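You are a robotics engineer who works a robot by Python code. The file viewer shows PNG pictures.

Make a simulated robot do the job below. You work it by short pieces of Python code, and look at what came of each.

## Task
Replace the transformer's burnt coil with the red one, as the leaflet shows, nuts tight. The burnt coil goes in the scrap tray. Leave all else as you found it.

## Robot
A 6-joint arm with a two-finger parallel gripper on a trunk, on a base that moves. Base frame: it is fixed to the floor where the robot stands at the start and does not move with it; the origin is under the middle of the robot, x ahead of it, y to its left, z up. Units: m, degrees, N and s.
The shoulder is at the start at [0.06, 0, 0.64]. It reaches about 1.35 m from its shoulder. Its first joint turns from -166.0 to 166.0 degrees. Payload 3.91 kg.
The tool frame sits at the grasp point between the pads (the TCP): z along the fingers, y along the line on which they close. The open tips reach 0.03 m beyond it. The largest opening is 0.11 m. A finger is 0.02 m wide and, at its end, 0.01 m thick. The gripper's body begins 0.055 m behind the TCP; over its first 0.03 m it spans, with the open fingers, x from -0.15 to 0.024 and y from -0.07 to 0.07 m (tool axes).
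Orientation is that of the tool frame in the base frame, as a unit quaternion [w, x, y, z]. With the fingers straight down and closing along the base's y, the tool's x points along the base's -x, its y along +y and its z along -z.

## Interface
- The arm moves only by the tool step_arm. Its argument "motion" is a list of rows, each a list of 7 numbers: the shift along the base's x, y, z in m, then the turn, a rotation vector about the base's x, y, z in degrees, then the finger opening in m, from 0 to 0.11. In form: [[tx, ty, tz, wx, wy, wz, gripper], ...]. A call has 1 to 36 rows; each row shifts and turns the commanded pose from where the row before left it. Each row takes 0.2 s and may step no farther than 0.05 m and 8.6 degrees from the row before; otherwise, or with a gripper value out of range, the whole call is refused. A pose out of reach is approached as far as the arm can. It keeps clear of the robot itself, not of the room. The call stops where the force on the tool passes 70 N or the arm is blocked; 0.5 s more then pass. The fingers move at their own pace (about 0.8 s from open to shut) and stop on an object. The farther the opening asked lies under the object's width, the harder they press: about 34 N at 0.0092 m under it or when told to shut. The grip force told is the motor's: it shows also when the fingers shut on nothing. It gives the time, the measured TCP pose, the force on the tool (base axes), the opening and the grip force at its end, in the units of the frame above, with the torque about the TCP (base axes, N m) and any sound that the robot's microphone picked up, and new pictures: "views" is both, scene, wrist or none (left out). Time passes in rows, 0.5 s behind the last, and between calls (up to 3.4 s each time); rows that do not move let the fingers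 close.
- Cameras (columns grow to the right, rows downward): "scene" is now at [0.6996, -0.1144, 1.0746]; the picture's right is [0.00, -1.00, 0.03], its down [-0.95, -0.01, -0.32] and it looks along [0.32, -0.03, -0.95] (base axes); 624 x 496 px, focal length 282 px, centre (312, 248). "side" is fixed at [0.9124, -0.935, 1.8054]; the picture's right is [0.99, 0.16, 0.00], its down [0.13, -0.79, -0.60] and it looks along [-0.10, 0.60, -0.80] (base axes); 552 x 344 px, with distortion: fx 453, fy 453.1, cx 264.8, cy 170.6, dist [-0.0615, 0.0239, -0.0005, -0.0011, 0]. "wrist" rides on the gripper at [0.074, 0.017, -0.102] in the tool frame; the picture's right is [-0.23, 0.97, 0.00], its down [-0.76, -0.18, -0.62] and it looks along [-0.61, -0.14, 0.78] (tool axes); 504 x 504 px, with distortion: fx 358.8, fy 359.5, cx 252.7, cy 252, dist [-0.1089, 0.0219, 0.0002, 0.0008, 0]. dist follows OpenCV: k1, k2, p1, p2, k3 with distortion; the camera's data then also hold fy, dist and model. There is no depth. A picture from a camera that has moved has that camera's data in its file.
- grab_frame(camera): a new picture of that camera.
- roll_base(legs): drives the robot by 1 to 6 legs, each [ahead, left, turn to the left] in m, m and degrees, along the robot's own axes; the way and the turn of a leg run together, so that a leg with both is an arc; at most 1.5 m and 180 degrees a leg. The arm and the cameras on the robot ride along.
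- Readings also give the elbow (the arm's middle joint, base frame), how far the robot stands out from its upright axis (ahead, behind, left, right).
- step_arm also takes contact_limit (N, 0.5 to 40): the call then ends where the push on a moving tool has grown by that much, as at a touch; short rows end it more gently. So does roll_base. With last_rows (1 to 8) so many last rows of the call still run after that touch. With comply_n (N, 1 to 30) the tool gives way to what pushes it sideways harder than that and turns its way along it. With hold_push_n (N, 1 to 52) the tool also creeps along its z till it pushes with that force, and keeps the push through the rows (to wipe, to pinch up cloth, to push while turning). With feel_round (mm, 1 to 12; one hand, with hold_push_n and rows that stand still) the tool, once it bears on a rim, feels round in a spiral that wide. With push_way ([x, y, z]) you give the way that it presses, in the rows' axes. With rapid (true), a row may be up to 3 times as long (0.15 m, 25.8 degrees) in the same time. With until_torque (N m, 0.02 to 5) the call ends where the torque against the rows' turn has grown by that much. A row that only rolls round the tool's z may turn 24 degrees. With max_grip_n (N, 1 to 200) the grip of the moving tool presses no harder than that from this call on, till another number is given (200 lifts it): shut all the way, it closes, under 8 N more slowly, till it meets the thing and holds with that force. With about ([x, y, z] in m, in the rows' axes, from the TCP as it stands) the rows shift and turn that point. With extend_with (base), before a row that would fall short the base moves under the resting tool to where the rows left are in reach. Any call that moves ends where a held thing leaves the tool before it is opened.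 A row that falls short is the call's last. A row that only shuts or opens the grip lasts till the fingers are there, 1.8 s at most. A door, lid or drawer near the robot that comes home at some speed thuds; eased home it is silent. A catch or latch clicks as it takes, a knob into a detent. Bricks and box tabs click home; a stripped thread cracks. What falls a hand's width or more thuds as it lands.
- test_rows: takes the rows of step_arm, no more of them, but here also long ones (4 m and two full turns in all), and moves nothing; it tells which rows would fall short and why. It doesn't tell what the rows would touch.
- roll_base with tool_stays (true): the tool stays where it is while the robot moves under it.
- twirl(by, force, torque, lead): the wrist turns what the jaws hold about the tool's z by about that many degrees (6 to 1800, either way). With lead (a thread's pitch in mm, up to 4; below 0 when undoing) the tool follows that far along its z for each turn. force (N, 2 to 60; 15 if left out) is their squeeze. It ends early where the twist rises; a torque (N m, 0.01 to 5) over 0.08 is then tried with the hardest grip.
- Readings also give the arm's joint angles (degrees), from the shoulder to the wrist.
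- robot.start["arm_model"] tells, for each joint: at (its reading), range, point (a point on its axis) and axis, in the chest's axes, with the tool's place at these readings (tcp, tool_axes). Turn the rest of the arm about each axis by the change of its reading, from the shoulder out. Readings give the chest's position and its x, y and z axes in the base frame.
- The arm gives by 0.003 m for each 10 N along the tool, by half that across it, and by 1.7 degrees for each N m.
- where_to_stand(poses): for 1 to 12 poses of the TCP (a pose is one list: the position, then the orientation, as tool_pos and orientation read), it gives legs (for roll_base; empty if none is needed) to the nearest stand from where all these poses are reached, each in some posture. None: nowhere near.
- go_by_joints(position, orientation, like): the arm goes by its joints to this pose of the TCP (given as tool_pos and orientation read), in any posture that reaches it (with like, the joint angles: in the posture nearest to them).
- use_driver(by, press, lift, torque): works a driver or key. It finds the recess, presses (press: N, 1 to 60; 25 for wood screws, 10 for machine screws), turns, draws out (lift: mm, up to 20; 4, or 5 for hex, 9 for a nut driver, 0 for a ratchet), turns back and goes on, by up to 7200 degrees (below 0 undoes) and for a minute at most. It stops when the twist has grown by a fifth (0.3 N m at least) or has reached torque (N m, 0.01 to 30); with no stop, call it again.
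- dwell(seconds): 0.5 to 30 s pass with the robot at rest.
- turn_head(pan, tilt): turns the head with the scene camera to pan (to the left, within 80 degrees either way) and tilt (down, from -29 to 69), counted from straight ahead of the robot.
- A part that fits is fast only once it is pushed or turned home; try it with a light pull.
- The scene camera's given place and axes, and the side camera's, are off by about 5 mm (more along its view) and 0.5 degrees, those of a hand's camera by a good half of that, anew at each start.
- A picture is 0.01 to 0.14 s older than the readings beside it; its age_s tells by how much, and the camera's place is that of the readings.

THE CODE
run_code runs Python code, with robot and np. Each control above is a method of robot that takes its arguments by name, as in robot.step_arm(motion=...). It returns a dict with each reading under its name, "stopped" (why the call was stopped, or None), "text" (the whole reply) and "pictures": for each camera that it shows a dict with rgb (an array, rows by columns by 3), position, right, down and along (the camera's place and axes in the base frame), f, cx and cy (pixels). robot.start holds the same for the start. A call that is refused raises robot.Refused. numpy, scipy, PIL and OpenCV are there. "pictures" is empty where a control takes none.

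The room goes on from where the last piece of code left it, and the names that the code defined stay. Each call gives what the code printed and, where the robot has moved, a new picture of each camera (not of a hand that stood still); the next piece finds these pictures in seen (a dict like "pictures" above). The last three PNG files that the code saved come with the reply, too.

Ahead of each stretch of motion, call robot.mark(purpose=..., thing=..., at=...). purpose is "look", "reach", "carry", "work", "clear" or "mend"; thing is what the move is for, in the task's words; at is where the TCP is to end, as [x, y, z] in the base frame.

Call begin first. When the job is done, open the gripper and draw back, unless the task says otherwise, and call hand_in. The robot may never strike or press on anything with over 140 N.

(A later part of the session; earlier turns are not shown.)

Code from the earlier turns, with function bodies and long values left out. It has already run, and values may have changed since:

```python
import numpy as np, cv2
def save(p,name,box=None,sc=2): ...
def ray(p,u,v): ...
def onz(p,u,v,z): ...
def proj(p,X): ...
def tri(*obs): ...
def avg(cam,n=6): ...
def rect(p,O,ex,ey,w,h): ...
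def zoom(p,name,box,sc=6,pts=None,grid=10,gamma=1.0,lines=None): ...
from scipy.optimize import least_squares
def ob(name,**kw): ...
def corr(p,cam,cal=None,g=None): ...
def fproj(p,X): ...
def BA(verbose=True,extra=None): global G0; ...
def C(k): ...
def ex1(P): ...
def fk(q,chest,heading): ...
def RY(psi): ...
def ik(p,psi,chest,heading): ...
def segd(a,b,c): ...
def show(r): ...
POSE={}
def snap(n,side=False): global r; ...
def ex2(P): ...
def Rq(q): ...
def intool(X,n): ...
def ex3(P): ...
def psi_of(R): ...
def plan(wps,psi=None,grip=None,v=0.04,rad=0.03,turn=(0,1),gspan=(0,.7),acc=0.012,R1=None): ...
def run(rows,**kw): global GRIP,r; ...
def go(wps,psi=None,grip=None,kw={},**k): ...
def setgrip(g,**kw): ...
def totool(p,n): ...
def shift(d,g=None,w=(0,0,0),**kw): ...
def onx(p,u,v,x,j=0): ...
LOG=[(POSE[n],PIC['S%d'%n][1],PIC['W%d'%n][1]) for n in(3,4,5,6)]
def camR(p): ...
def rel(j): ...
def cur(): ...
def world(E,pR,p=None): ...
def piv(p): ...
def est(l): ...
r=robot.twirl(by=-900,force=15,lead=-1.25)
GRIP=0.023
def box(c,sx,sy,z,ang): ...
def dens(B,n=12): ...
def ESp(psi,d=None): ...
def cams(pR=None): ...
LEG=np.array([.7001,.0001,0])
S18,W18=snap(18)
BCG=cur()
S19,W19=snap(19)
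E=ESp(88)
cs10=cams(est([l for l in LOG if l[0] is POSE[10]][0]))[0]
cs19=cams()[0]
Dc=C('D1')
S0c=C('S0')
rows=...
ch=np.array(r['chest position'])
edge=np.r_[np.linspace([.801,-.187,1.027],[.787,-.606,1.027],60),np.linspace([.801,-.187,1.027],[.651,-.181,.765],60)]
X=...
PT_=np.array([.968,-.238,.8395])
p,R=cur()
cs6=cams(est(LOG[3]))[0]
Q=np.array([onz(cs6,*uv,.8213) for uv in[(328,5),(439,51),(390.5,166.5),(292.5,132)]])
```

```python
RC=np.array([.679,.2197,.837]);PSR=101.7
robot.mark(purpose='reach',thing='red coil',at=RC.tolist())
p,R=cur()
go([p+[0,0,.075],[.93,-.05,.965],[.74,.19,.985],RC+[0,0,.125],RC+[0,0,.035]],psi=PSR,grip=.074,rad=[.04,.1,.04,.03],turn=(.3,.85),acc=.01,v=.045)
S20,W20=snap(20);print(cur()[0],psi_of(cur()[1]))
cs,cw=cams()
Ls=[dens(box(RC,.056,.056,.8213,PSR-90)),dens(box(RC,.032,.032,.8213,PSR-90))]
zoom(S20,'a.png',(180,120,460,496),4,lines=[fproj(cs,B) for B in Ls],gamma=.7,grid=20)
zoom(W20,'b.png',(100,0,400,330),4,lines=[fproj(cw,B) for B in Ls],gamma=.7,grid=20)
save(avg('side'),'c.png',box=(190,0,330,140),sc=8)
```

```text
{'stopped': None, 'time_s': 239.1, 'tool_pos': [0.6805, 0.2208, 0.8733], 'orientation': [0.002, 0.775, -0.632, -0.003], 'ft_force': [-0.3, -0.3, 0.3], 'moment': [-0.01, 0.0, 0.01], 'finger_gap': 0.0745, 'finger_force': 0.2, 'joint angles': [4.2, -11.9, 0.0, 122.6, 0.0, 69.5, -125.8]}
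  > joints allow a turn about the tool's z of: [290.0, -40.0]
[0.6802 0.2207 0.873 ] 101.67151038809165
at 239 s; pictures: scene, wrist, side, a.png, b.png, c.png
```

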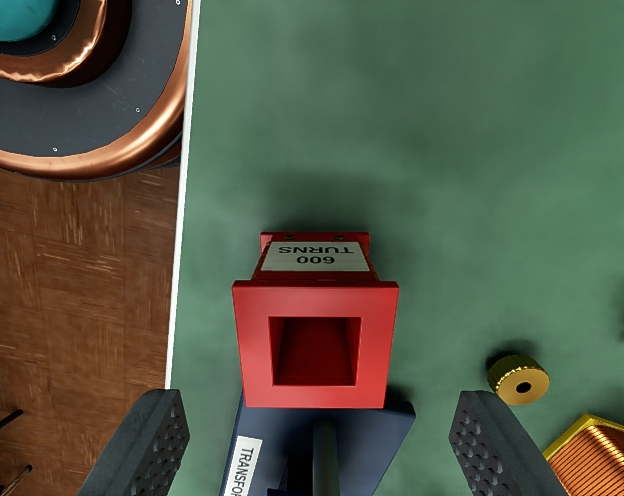

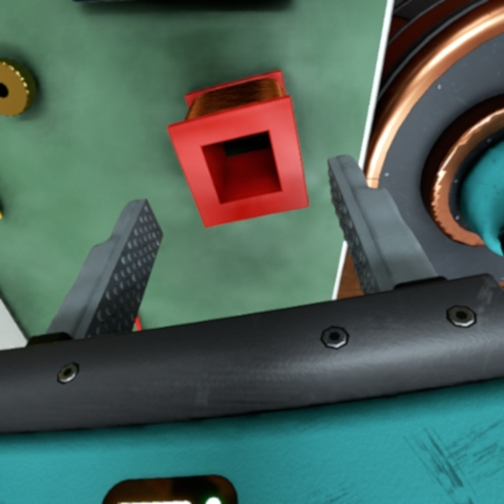

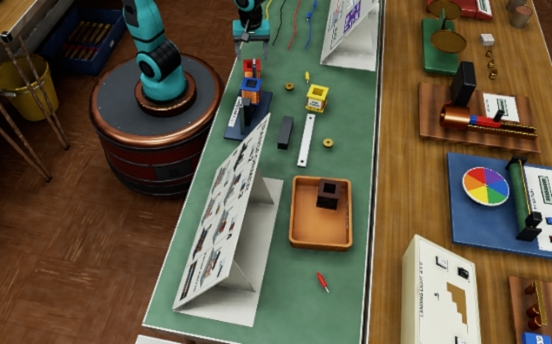

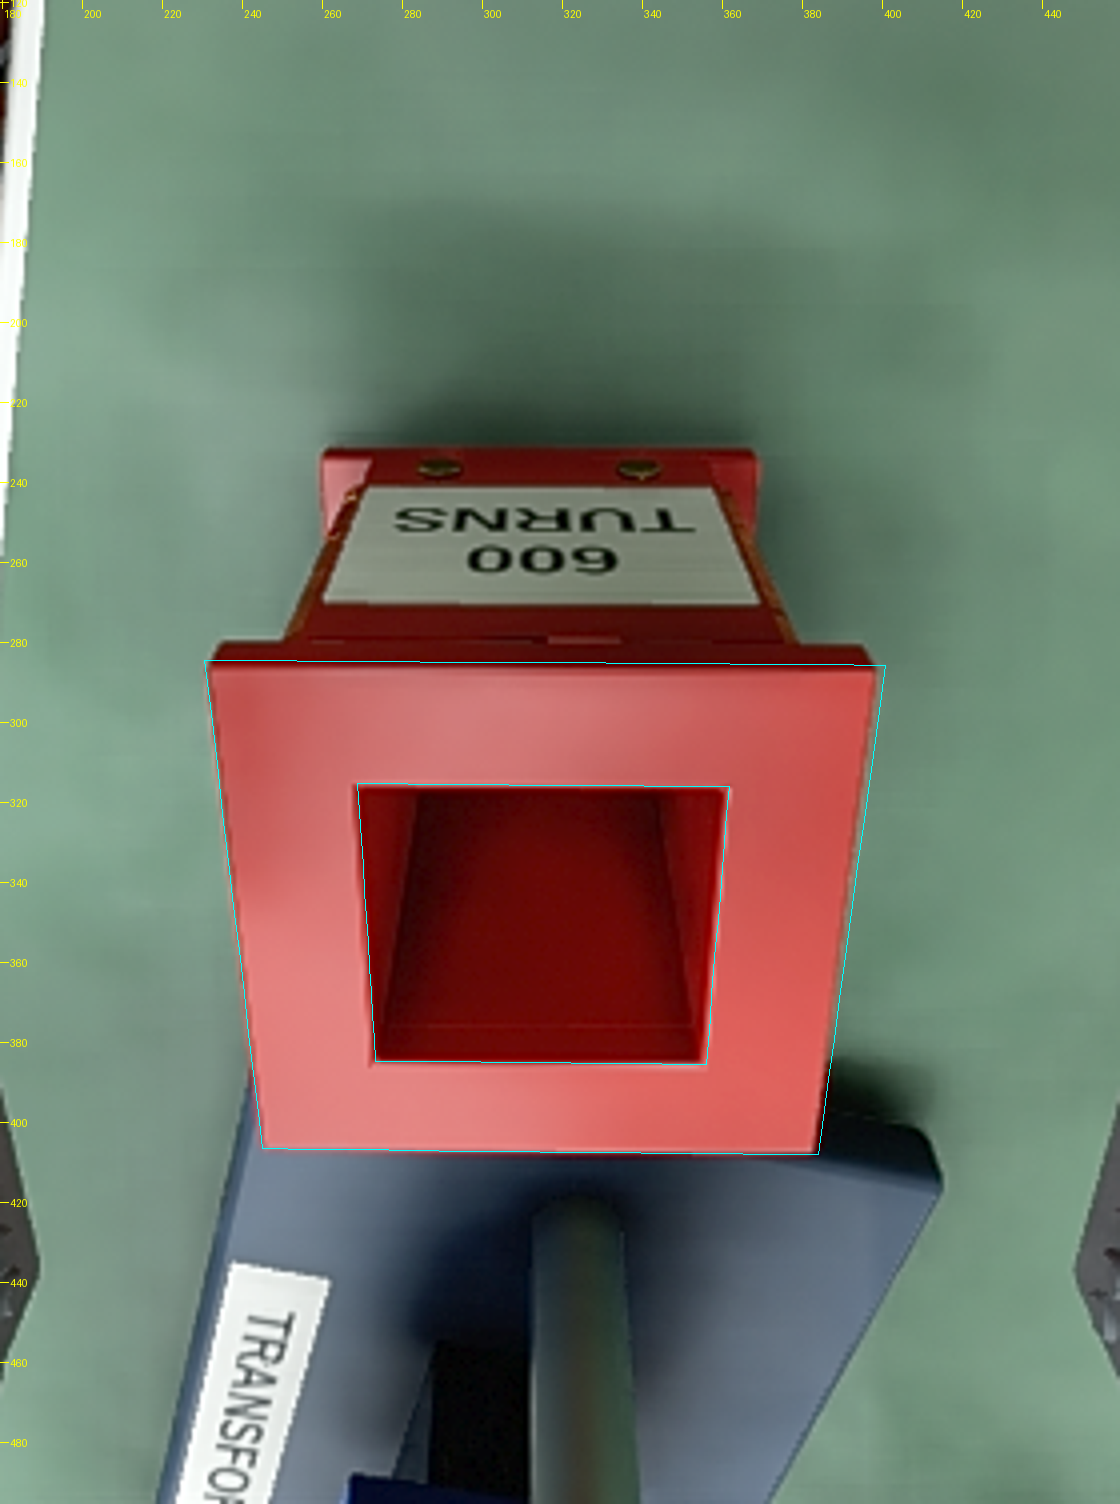

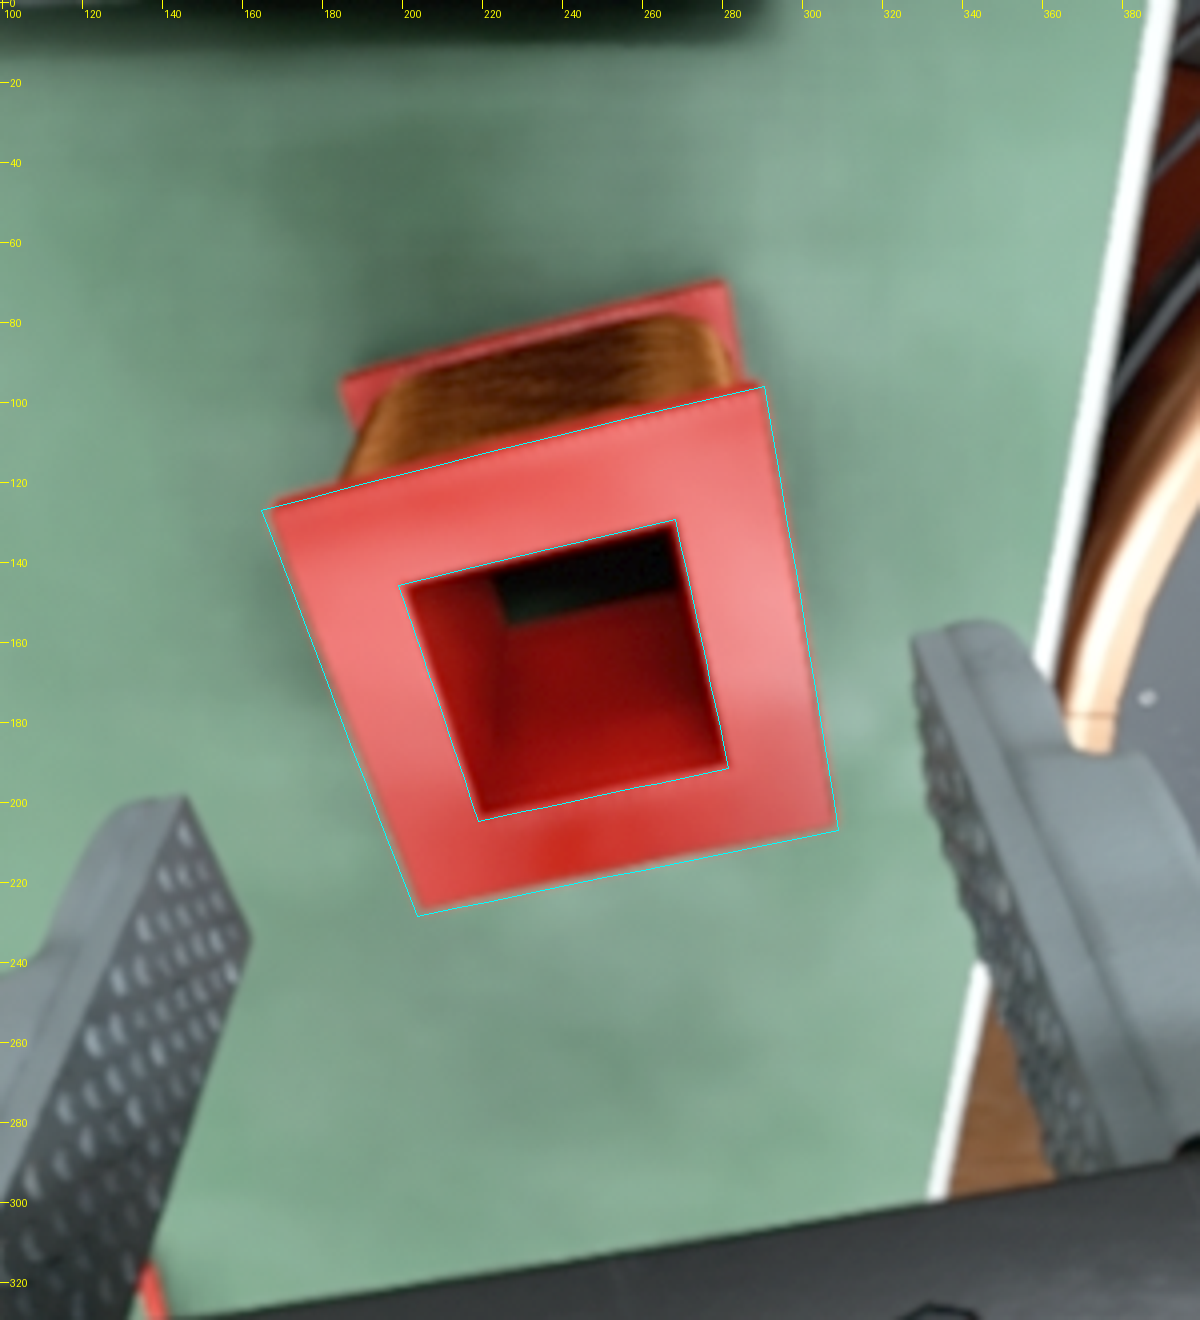

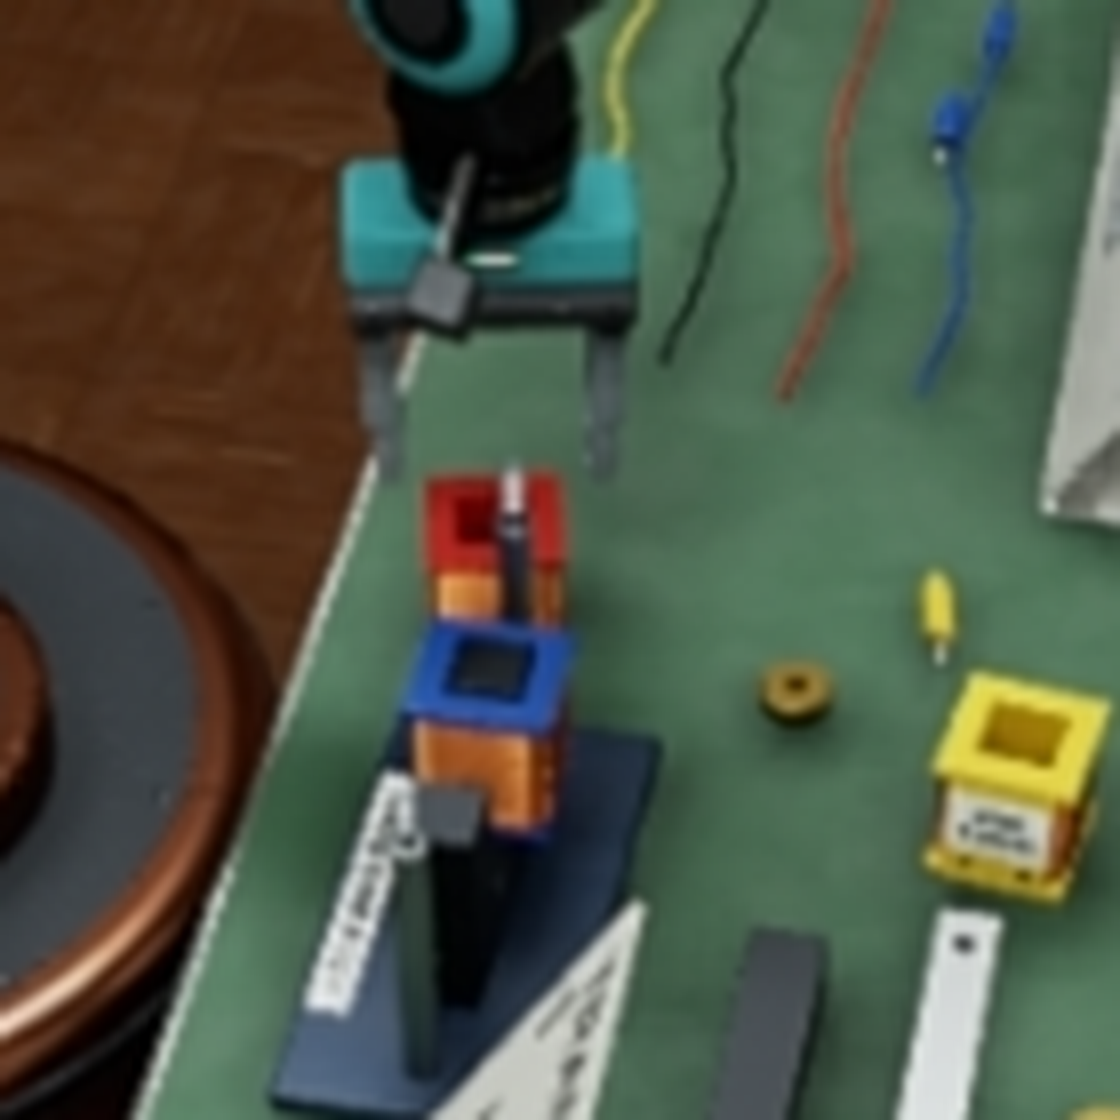

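```python
robot.mark(purpose='reach',thing='red coil',at=RC.tolist())
p,R=cur();w=np.degrees((RY(11.7)*R.inv()).as_rotvec());d=RC+[0,0,.021]-p
k=np.array([.5]+[1]*10+[.5]);k=k/k.sum()
run([list(d*a)+list(w*a)+[GRIP] for a in k])
S21,W21=snap(21);print(cur()[0],psi_of(cur()[1]))
cs,cw=cams()
zoom(S21,'a.png',(160,120,480,496),3,lines=[fproj(cs,B) for B in Ls],gamma=.7,grid=20)
zoom(W21,'b.png',(100,0,400,330),3,lines=[fproj(cw,B) for B in Ls],gamma=.7,grid=20)
```

```text
{'stopped': None, 'time_s': 242.1, 'tool_pos': [0.6774, 0.2183, 0.8577], 'orientation': [-0.003, -0.104, 0.995, -0.004], 'ft_force': [0.1, -0.5, -0.3], 'moment': [-0.01, 0.01, -0.05], 'finger_gap': 0.0745, 'finger_force': 0.1, 'joint angles': [4.3, -11.6, 0.0, 124.1, -0.5, 67.3, -35.9]}
  > joints allow a turn about the tool's z of: [200.0, -130.0]
[0.6775 0.2191 0.8568] 11.935609715441654
at 242 s; pictures: scene, wrist, side, a.png, b.png
```

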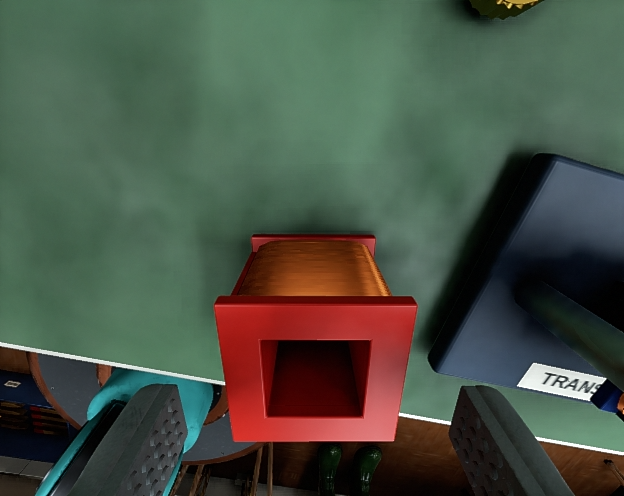

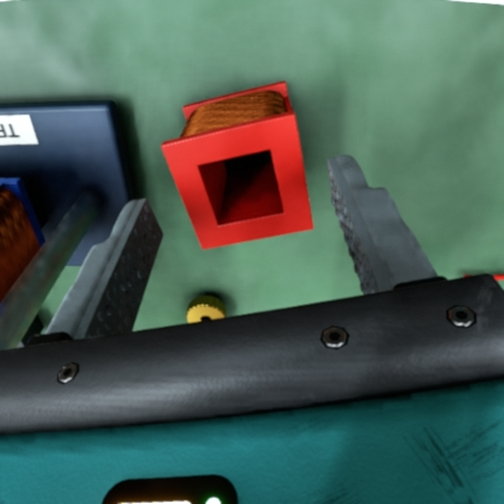

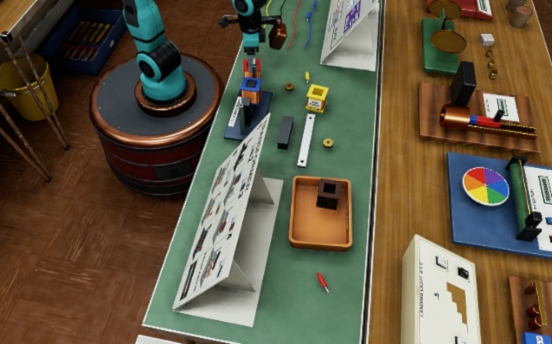

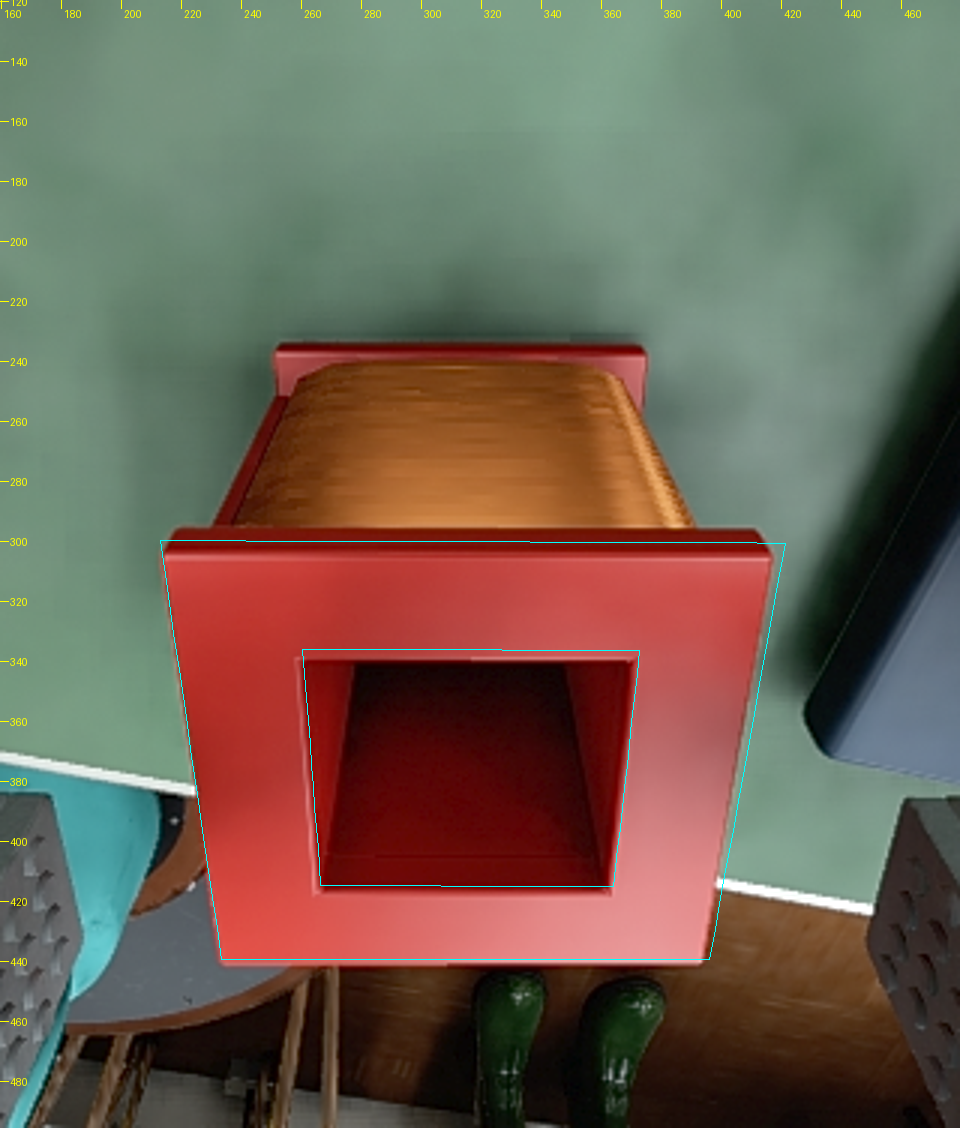

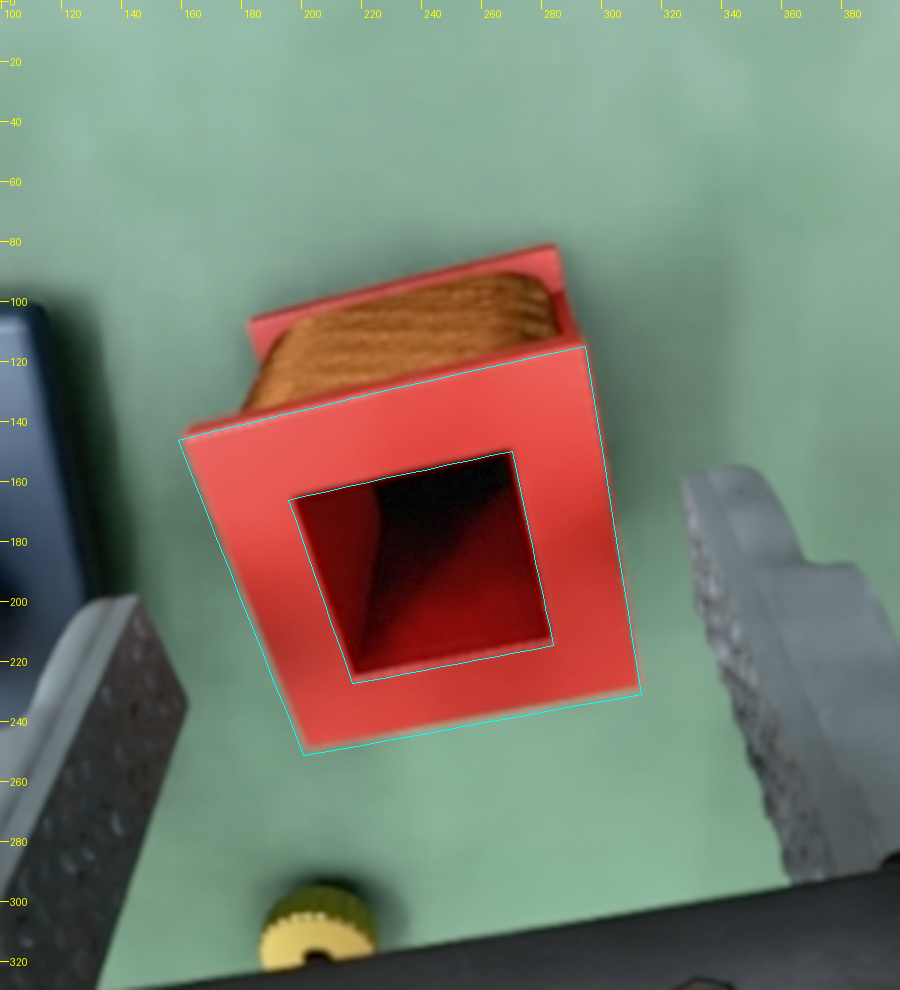

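```python
p,R=cur();d=np.array([.6783,.2199,.8357])-p
run([list(d/5)+[0,0,0,g] for g in(.074,.074,.070,.066,.066)],contact_limit=6)
assert r['stopped'] is None
setgrip(0.046)
S22,W22=snap(22);print(cur()[0],psi_of(cur()[1]))
assert .053<r['finger_gap']<.058
robot.mark(purpose='carry',thing='red coil',at=BCG[0].tolist())
p,R=cur();T=np.array([.7001,.0003,.948])
go([p+[0,0,.195],T+[0,0,.082],T],psi=87.7,rad=[.05,.04],turn=(.25,.85),acc=.008)
S23,W23=snap(23);print(cur()[0],psi_of(cur()[1]))
save(np.hstack([S19['rgb'][:,150:480],S23['rgb'][:,150:480]]),'a.png',sc=2.5)
save(np.hstack([W19['rgb'][:330,100:400],W23['rgb'][:330,100:400]]),'b.png',sc=3)
```

```text
{'stopped': None, 'time_s': 243.6, 'tool_pos': [0.679, 0.2213, 0.8368], 'orientation': [-0.003, -0.105, 0.994, -0.004], 'ft_force': [0.3, 0.4, 0.1], 'moment': [0.01, 0.03, 0.04], 'finger_gap': 0.0657, 'finger_force': 0.1, 'joint angles': [4.1, -10.8, 0.0, 125.7, -0.6, 65.1, -35.8]}
  > joints allow a turn about the tool's z of: [200.0, -130.0]
{'stopped': None, 'time_s': 244.3, 'tool_pos': [0.6793, 0.221, 0.8365], 'orientation': [-0.002, -0.104, 0.995, -0.004], 'ft_force': [-0.6, -0.5, 1.2], 'moment': [-0.06, 0.15, -0.02], 'finger_gap': 0.0556, 'finger_force': 33.5, 'joint angles': [4.2, -10.8, 0.0, 125.7, -0.5, 64.9, -35.8]}
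  > mean force: [-0.94, 0.83, 1.53]
  > joints allow a turn about the tool's z of: [200.0, -130.0]
[0.6796 0.22   0.8367] 11.8864394419712
{'stopped': None, 'time_s': 249.3, 'tool_pos': [0.7007, 0.001, 0.9477], 'orientation': [-0.002, -0.692, 0.722, 0.003], 'ft_force': [0.4, -0.3, -2.3], 'moment': [0.0, 0.02, -0.01], 'finger_gap': 0.0556, 'finger_force': 33.2, 'joint angles': [23.2, 0.1, 0.0, 102.9, -0.1, 77.2, -130.6]}
  > joints allow a turn about the tool's z of: [300.0, -40.0]
[0.7001 0.0004 0.9478] 87.48166397053028
at 249 s; pictures: scene, wrist, side, a.png, b.png
```

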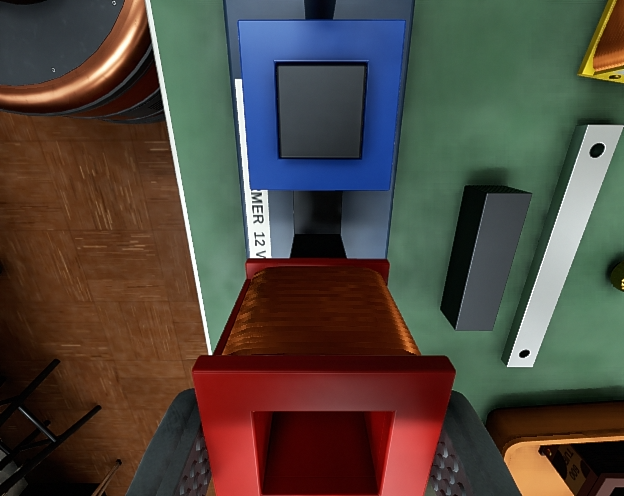

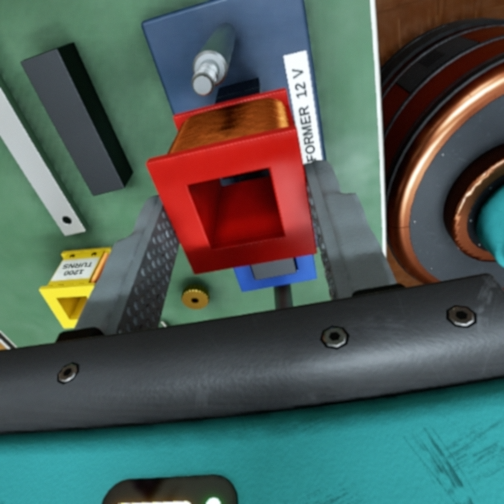

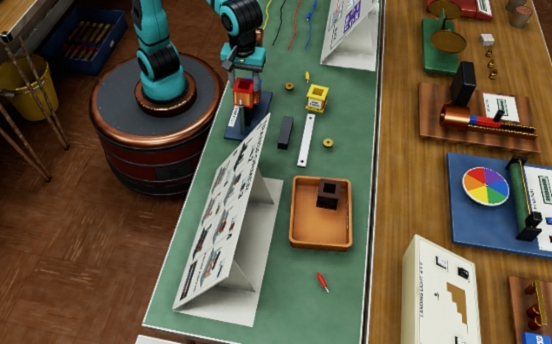

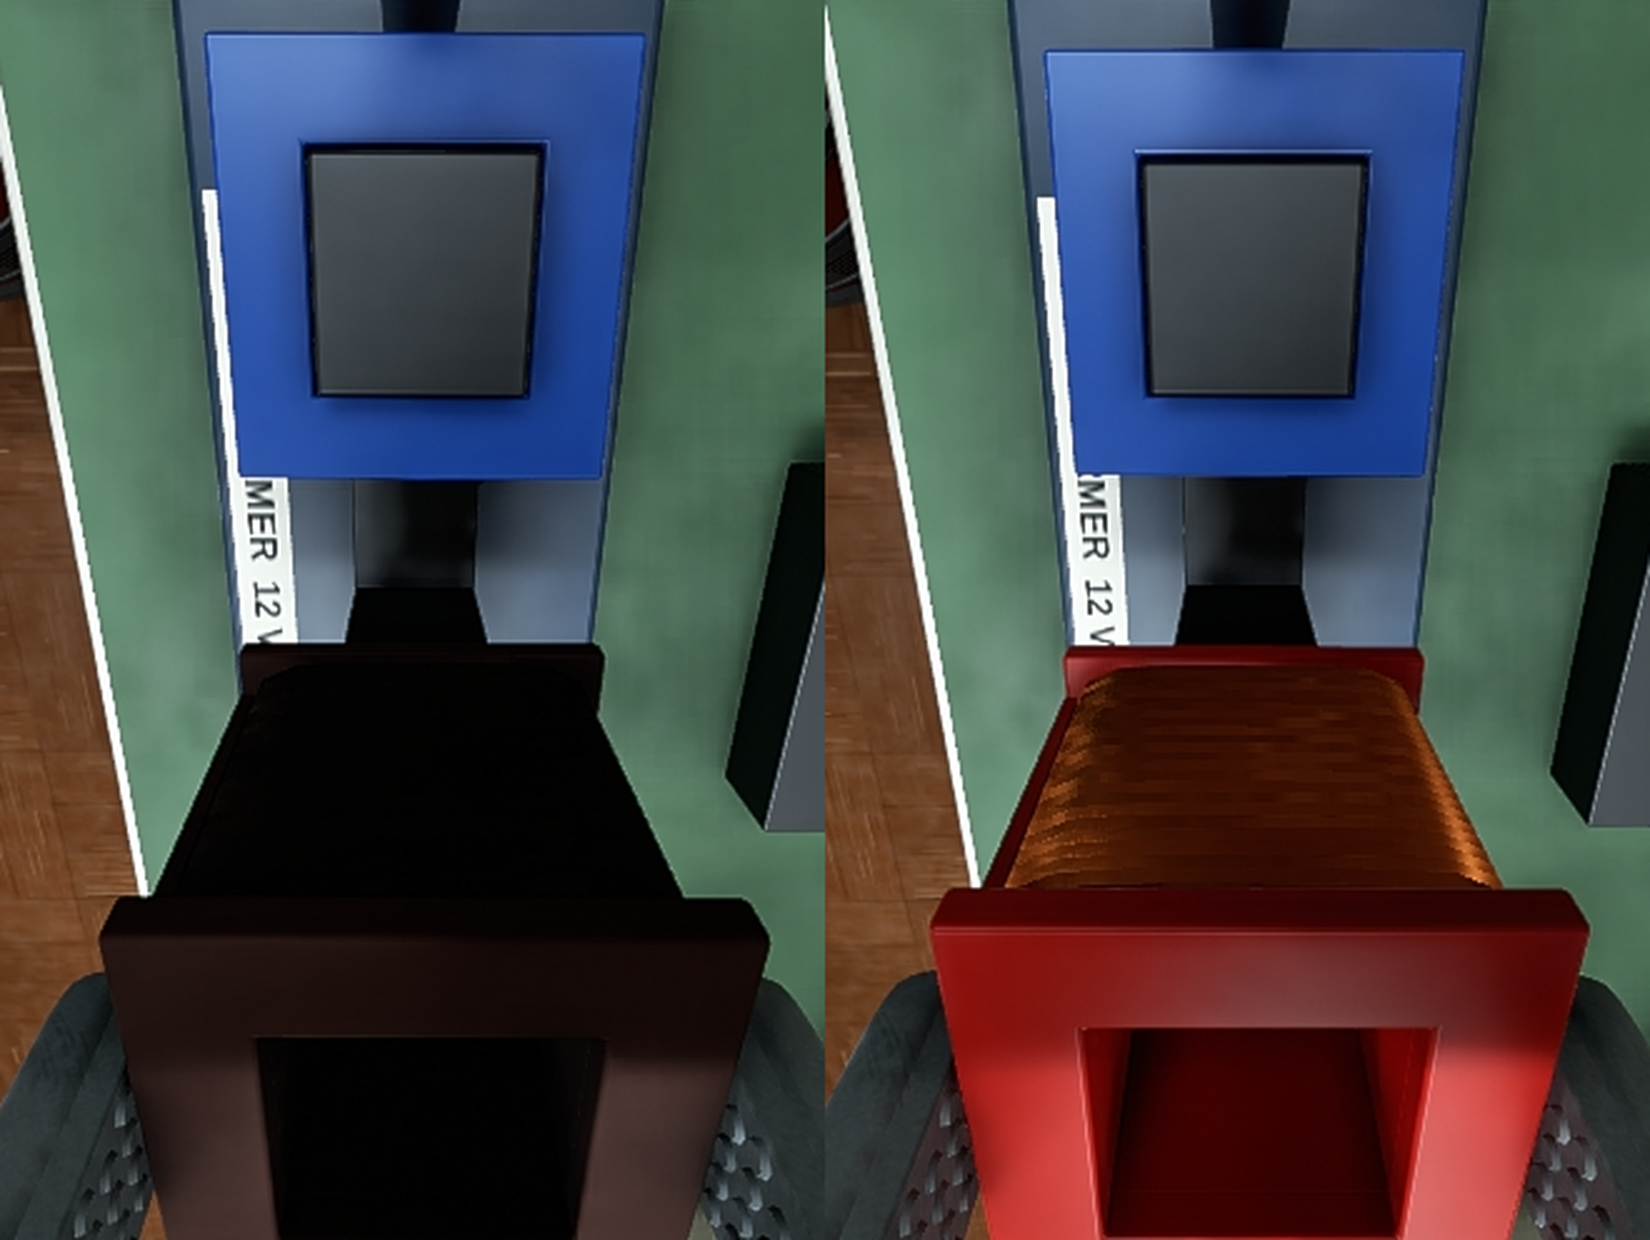

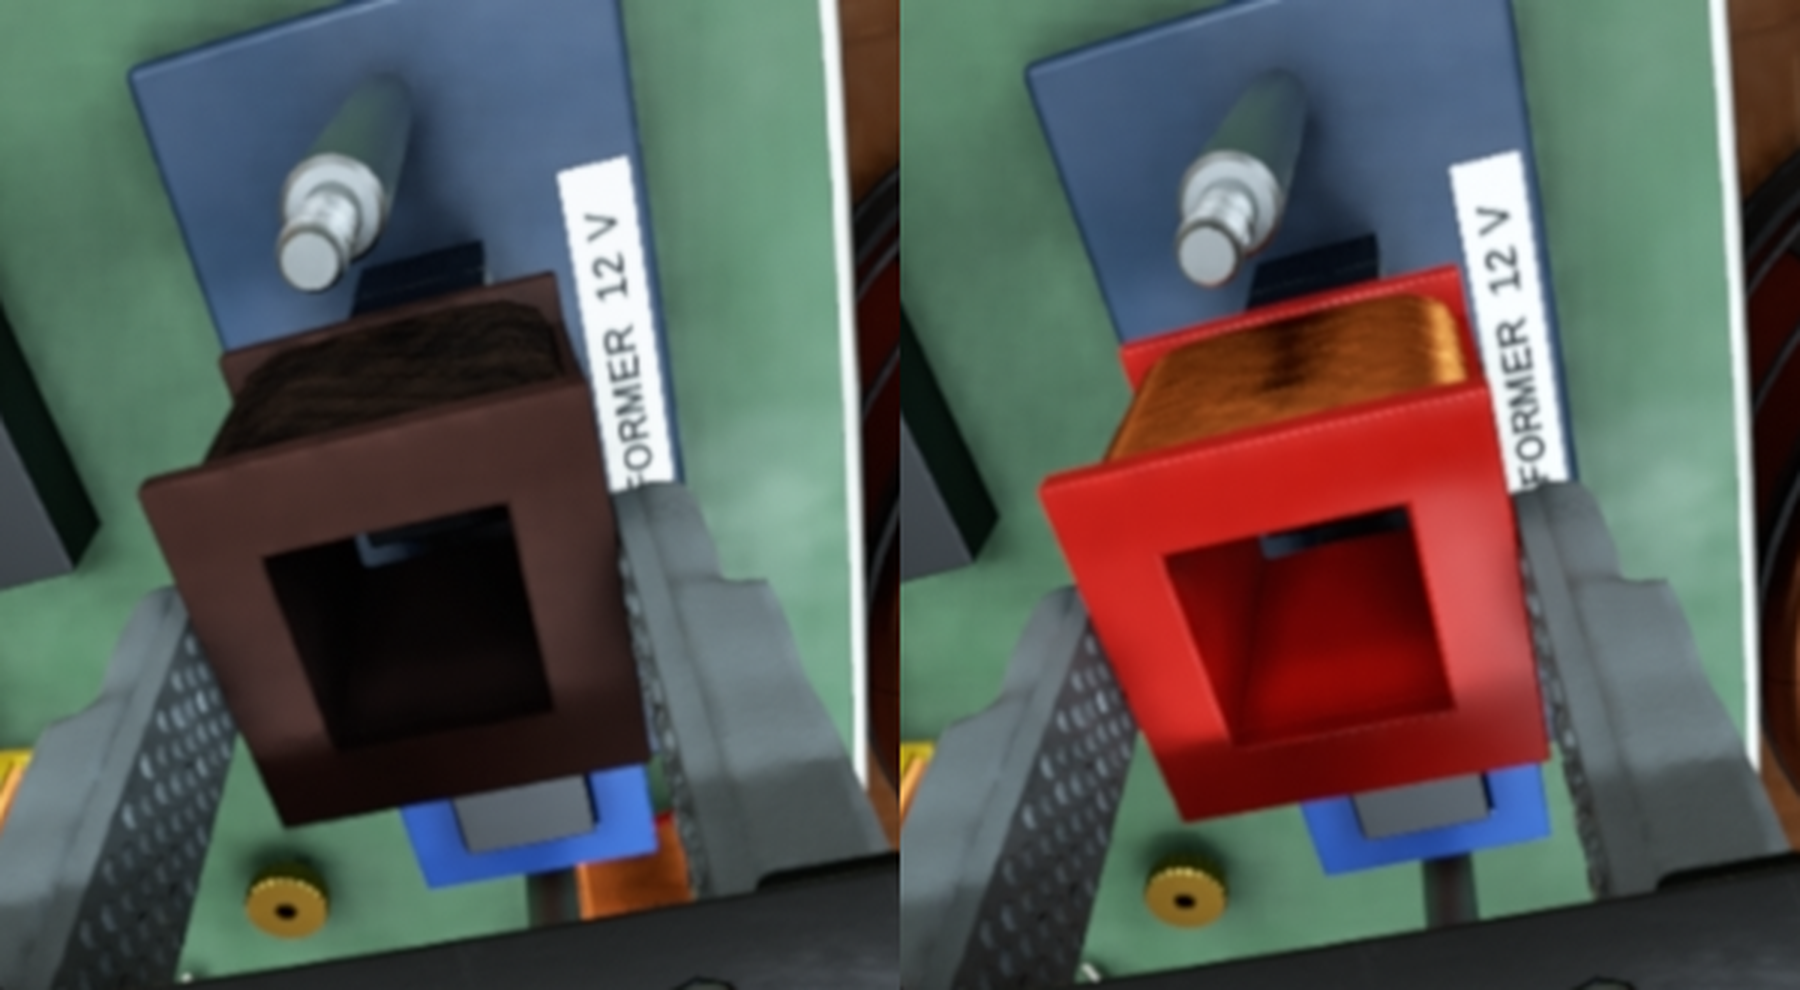

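```python
def edges(p,v,u0,u1):
    g=p['rgb'][v-1:v+2].astype(float).mean(0);d=np.linalg.norm(np.diff(g,axis=0),axis=1)
    out=[]
    for u in(u0,u1):
        i=u-4+np.argmax(d[u-4:u+4]);w=d[i-1:i+2];out.append(float(i+.5+(w[2]-w[0])/w.sum()))
    return out
for n,(Sx,sb,wb) in {19:(S19,[(247.5,257.5),(389.5,258)],[(174,117.3),(284.7,90.3)]),23:(S23,[(246.8,258.5),(388,259)],[(174,115),(285.5,88.5)])}.items():
    pR=est([l for l in LOG if l[0] is POSE[n]][0]);cs,cw=cams(pR)
    def f(x):
        B=box(x[:2],.056,.056,x[2],x[3]);return np.concatenate([fproj(cs,B[3])-sb[0],fproj(cs,B[0])-sb[1],fproj(cw,B[1])-wb[0],fproj(cw,B[2])-wb[1]])
    so=least_squares(f,[.7,0,.87,-2.2],x_scale=[.001,.001,.001,1]);print(n,'coil bottom',so.x,so.fun.round(1))
    for v,a,b in[(240,292,341),(252,290,344)]:
        e=edges(Sx,v,a,b);A,B_=onx(cs,e[0],v,.0157,1),onx(cs,e[1],v,.0145,1);print('  leg face',e,A,B_,'centre x',(A[0]+B_[0])/2-.0006)
    print('  stud',onz(cw,*({19:(203,86.3),23:(202.7,84.3)}[n]),.9255))
zoom(W23,'a.png',(160,50,310,130),10,gamma=.6);zoom(S23,'b.png',(230,140,400,280),8,gamma=.6,lines=[fproj(cs,dens(box(LEG+[.0031,.08,0],.03,.03,.8686,-2.2))),fproj(cs,dens(box(LEG,.03,.03,.807,-2.2)))])
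```

```text
19 coil bottom [ 0.7     0.0009  0.8735 -2.5888] [-1.3 -1.   1.  -0.4 -1.8 -0.3  1.  -1.1]
  leg face [290.7584785544535, 340.2381921544857] [0.6854 0.0157 0.8179] [0.7146 0.0145 0.8176] centre x 0.69943648817
  leg face [288.3397927568106, 343.268472577951] [0.6855 0.0157 0.836 ] [0.7146 0.0145 0.8357] centre x 0.6994821865802421
  stud [ 0.6977 -0.0472  0.9255]
23 coil bottom [ 0.6991  0.0004  0.8768 -2.7429] [-1.  -1.1  0.9 -0.1 -1.4  0.1  0.8 -1.3]
  leg face [292.7395405232255, 341.4930437596709] [0.6859 0.0157 0.8204] [0.7149 0.0145 0.8201] centre x 0.6998355764429053
  leg face [290.46107263439546, 344.8794194912934] [0.6861 0.0157 0.839 ] [0.7151 0.0145 0.8386] centre x 0.6999862859996294
  stud [ 0.698  -0.0473  0.9255]
at 249 s; pictures: a.png, b.png
```

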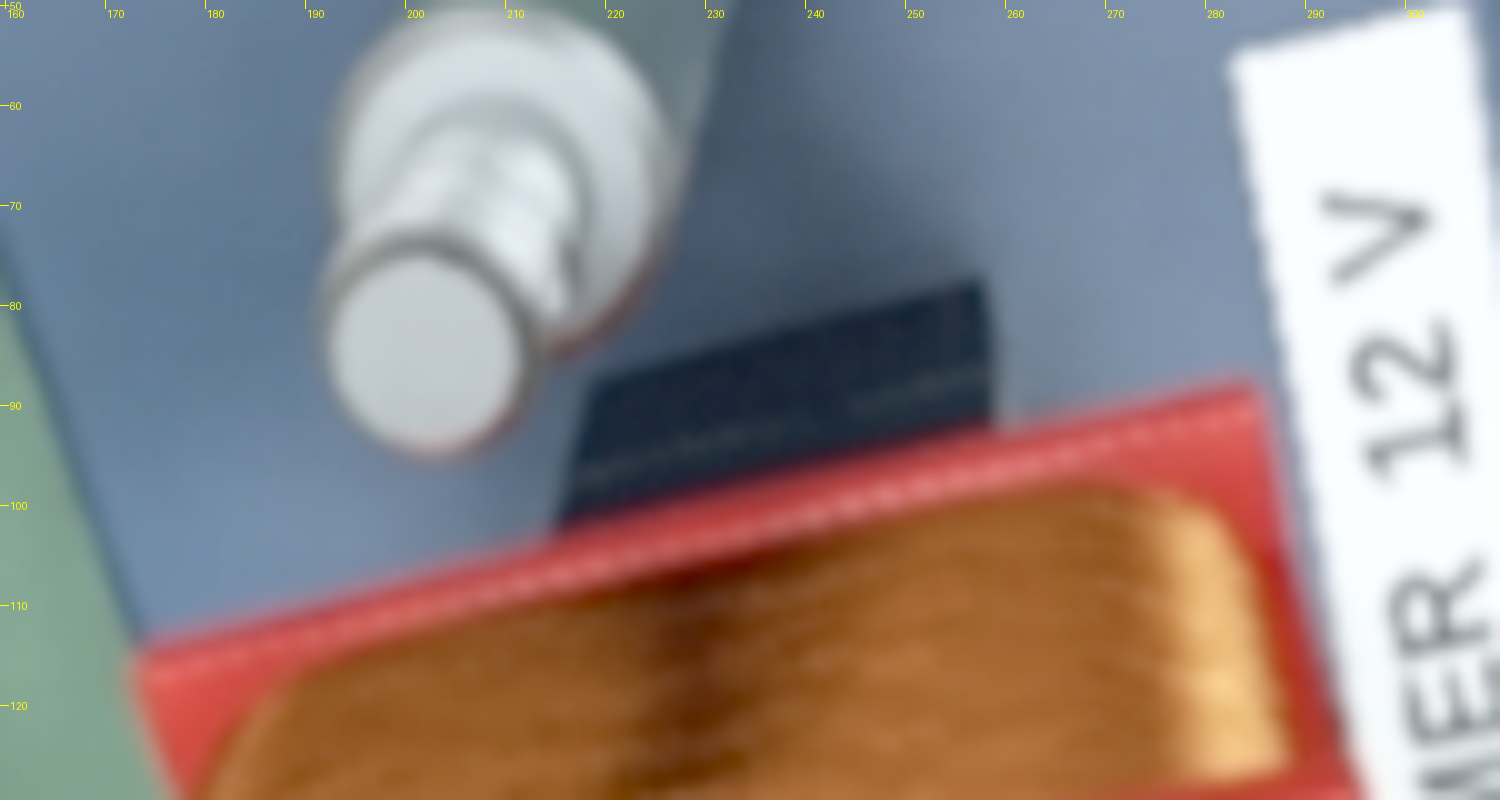

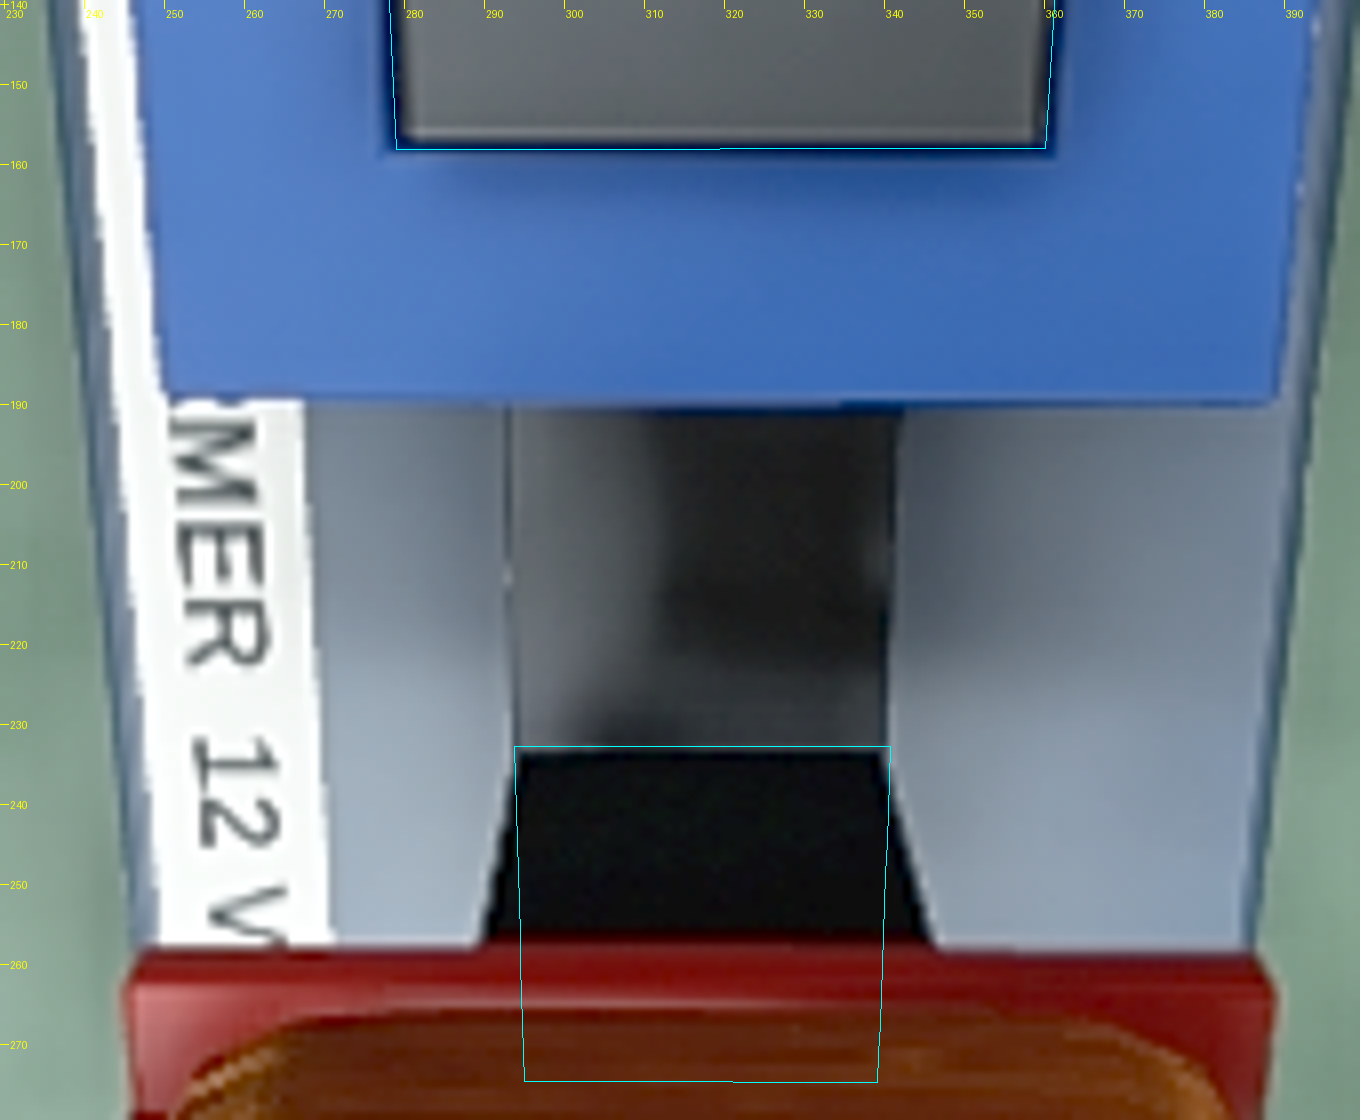

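```python
run([[.0007,0,-.003,0,0,.35,GRIP]]+[[0,0,-.003,0,0,0,GRIP]]*4+[[0,0,-.005,0,0,0,GRIP]]*9+[[0,0,-.002,0,0,0,GRIP]]*7,contact_limit=7)
S24,W24=snap(24);print(cur()[0],psi_of(cur()[1]))
save(np.hstack([S18['rgb'],S24['rgb']]),'a.png',sc=1.4)
```

```text
{'stopped': "stopped in row 21: the force on the tool changed by as much as was asked; the commanded pose now lies on the row's line, as far along as the tool got", 'time_s': 254.0, 'tool_pos': [0.7009, 0.0008, 0.88], 'orientation': [0.0, -0.694, 0.72, 0.004], 'ft_force': [-2.5, 0.0, -0.9], 'moment': [0.03, -0.04, 0.0], 'finger_gap': 0.0556, 'finger_force': 33.5, 'joint angles': [23.2, 1.6, 0.0, 108.4, -0.1, 70.4, -131.0]}
  > joints allow a turn about the tool's z of: [300.0, -40.0]
  > stopped in row 21: the force on the tool changed by as much as was asked; the commanded pose now lies on the row's line, as far along as the tool got
[0.7008 0.0002 0.8802] 87.88763374472134
at 254 s; pictures: scene, wrist, side, a.png
```

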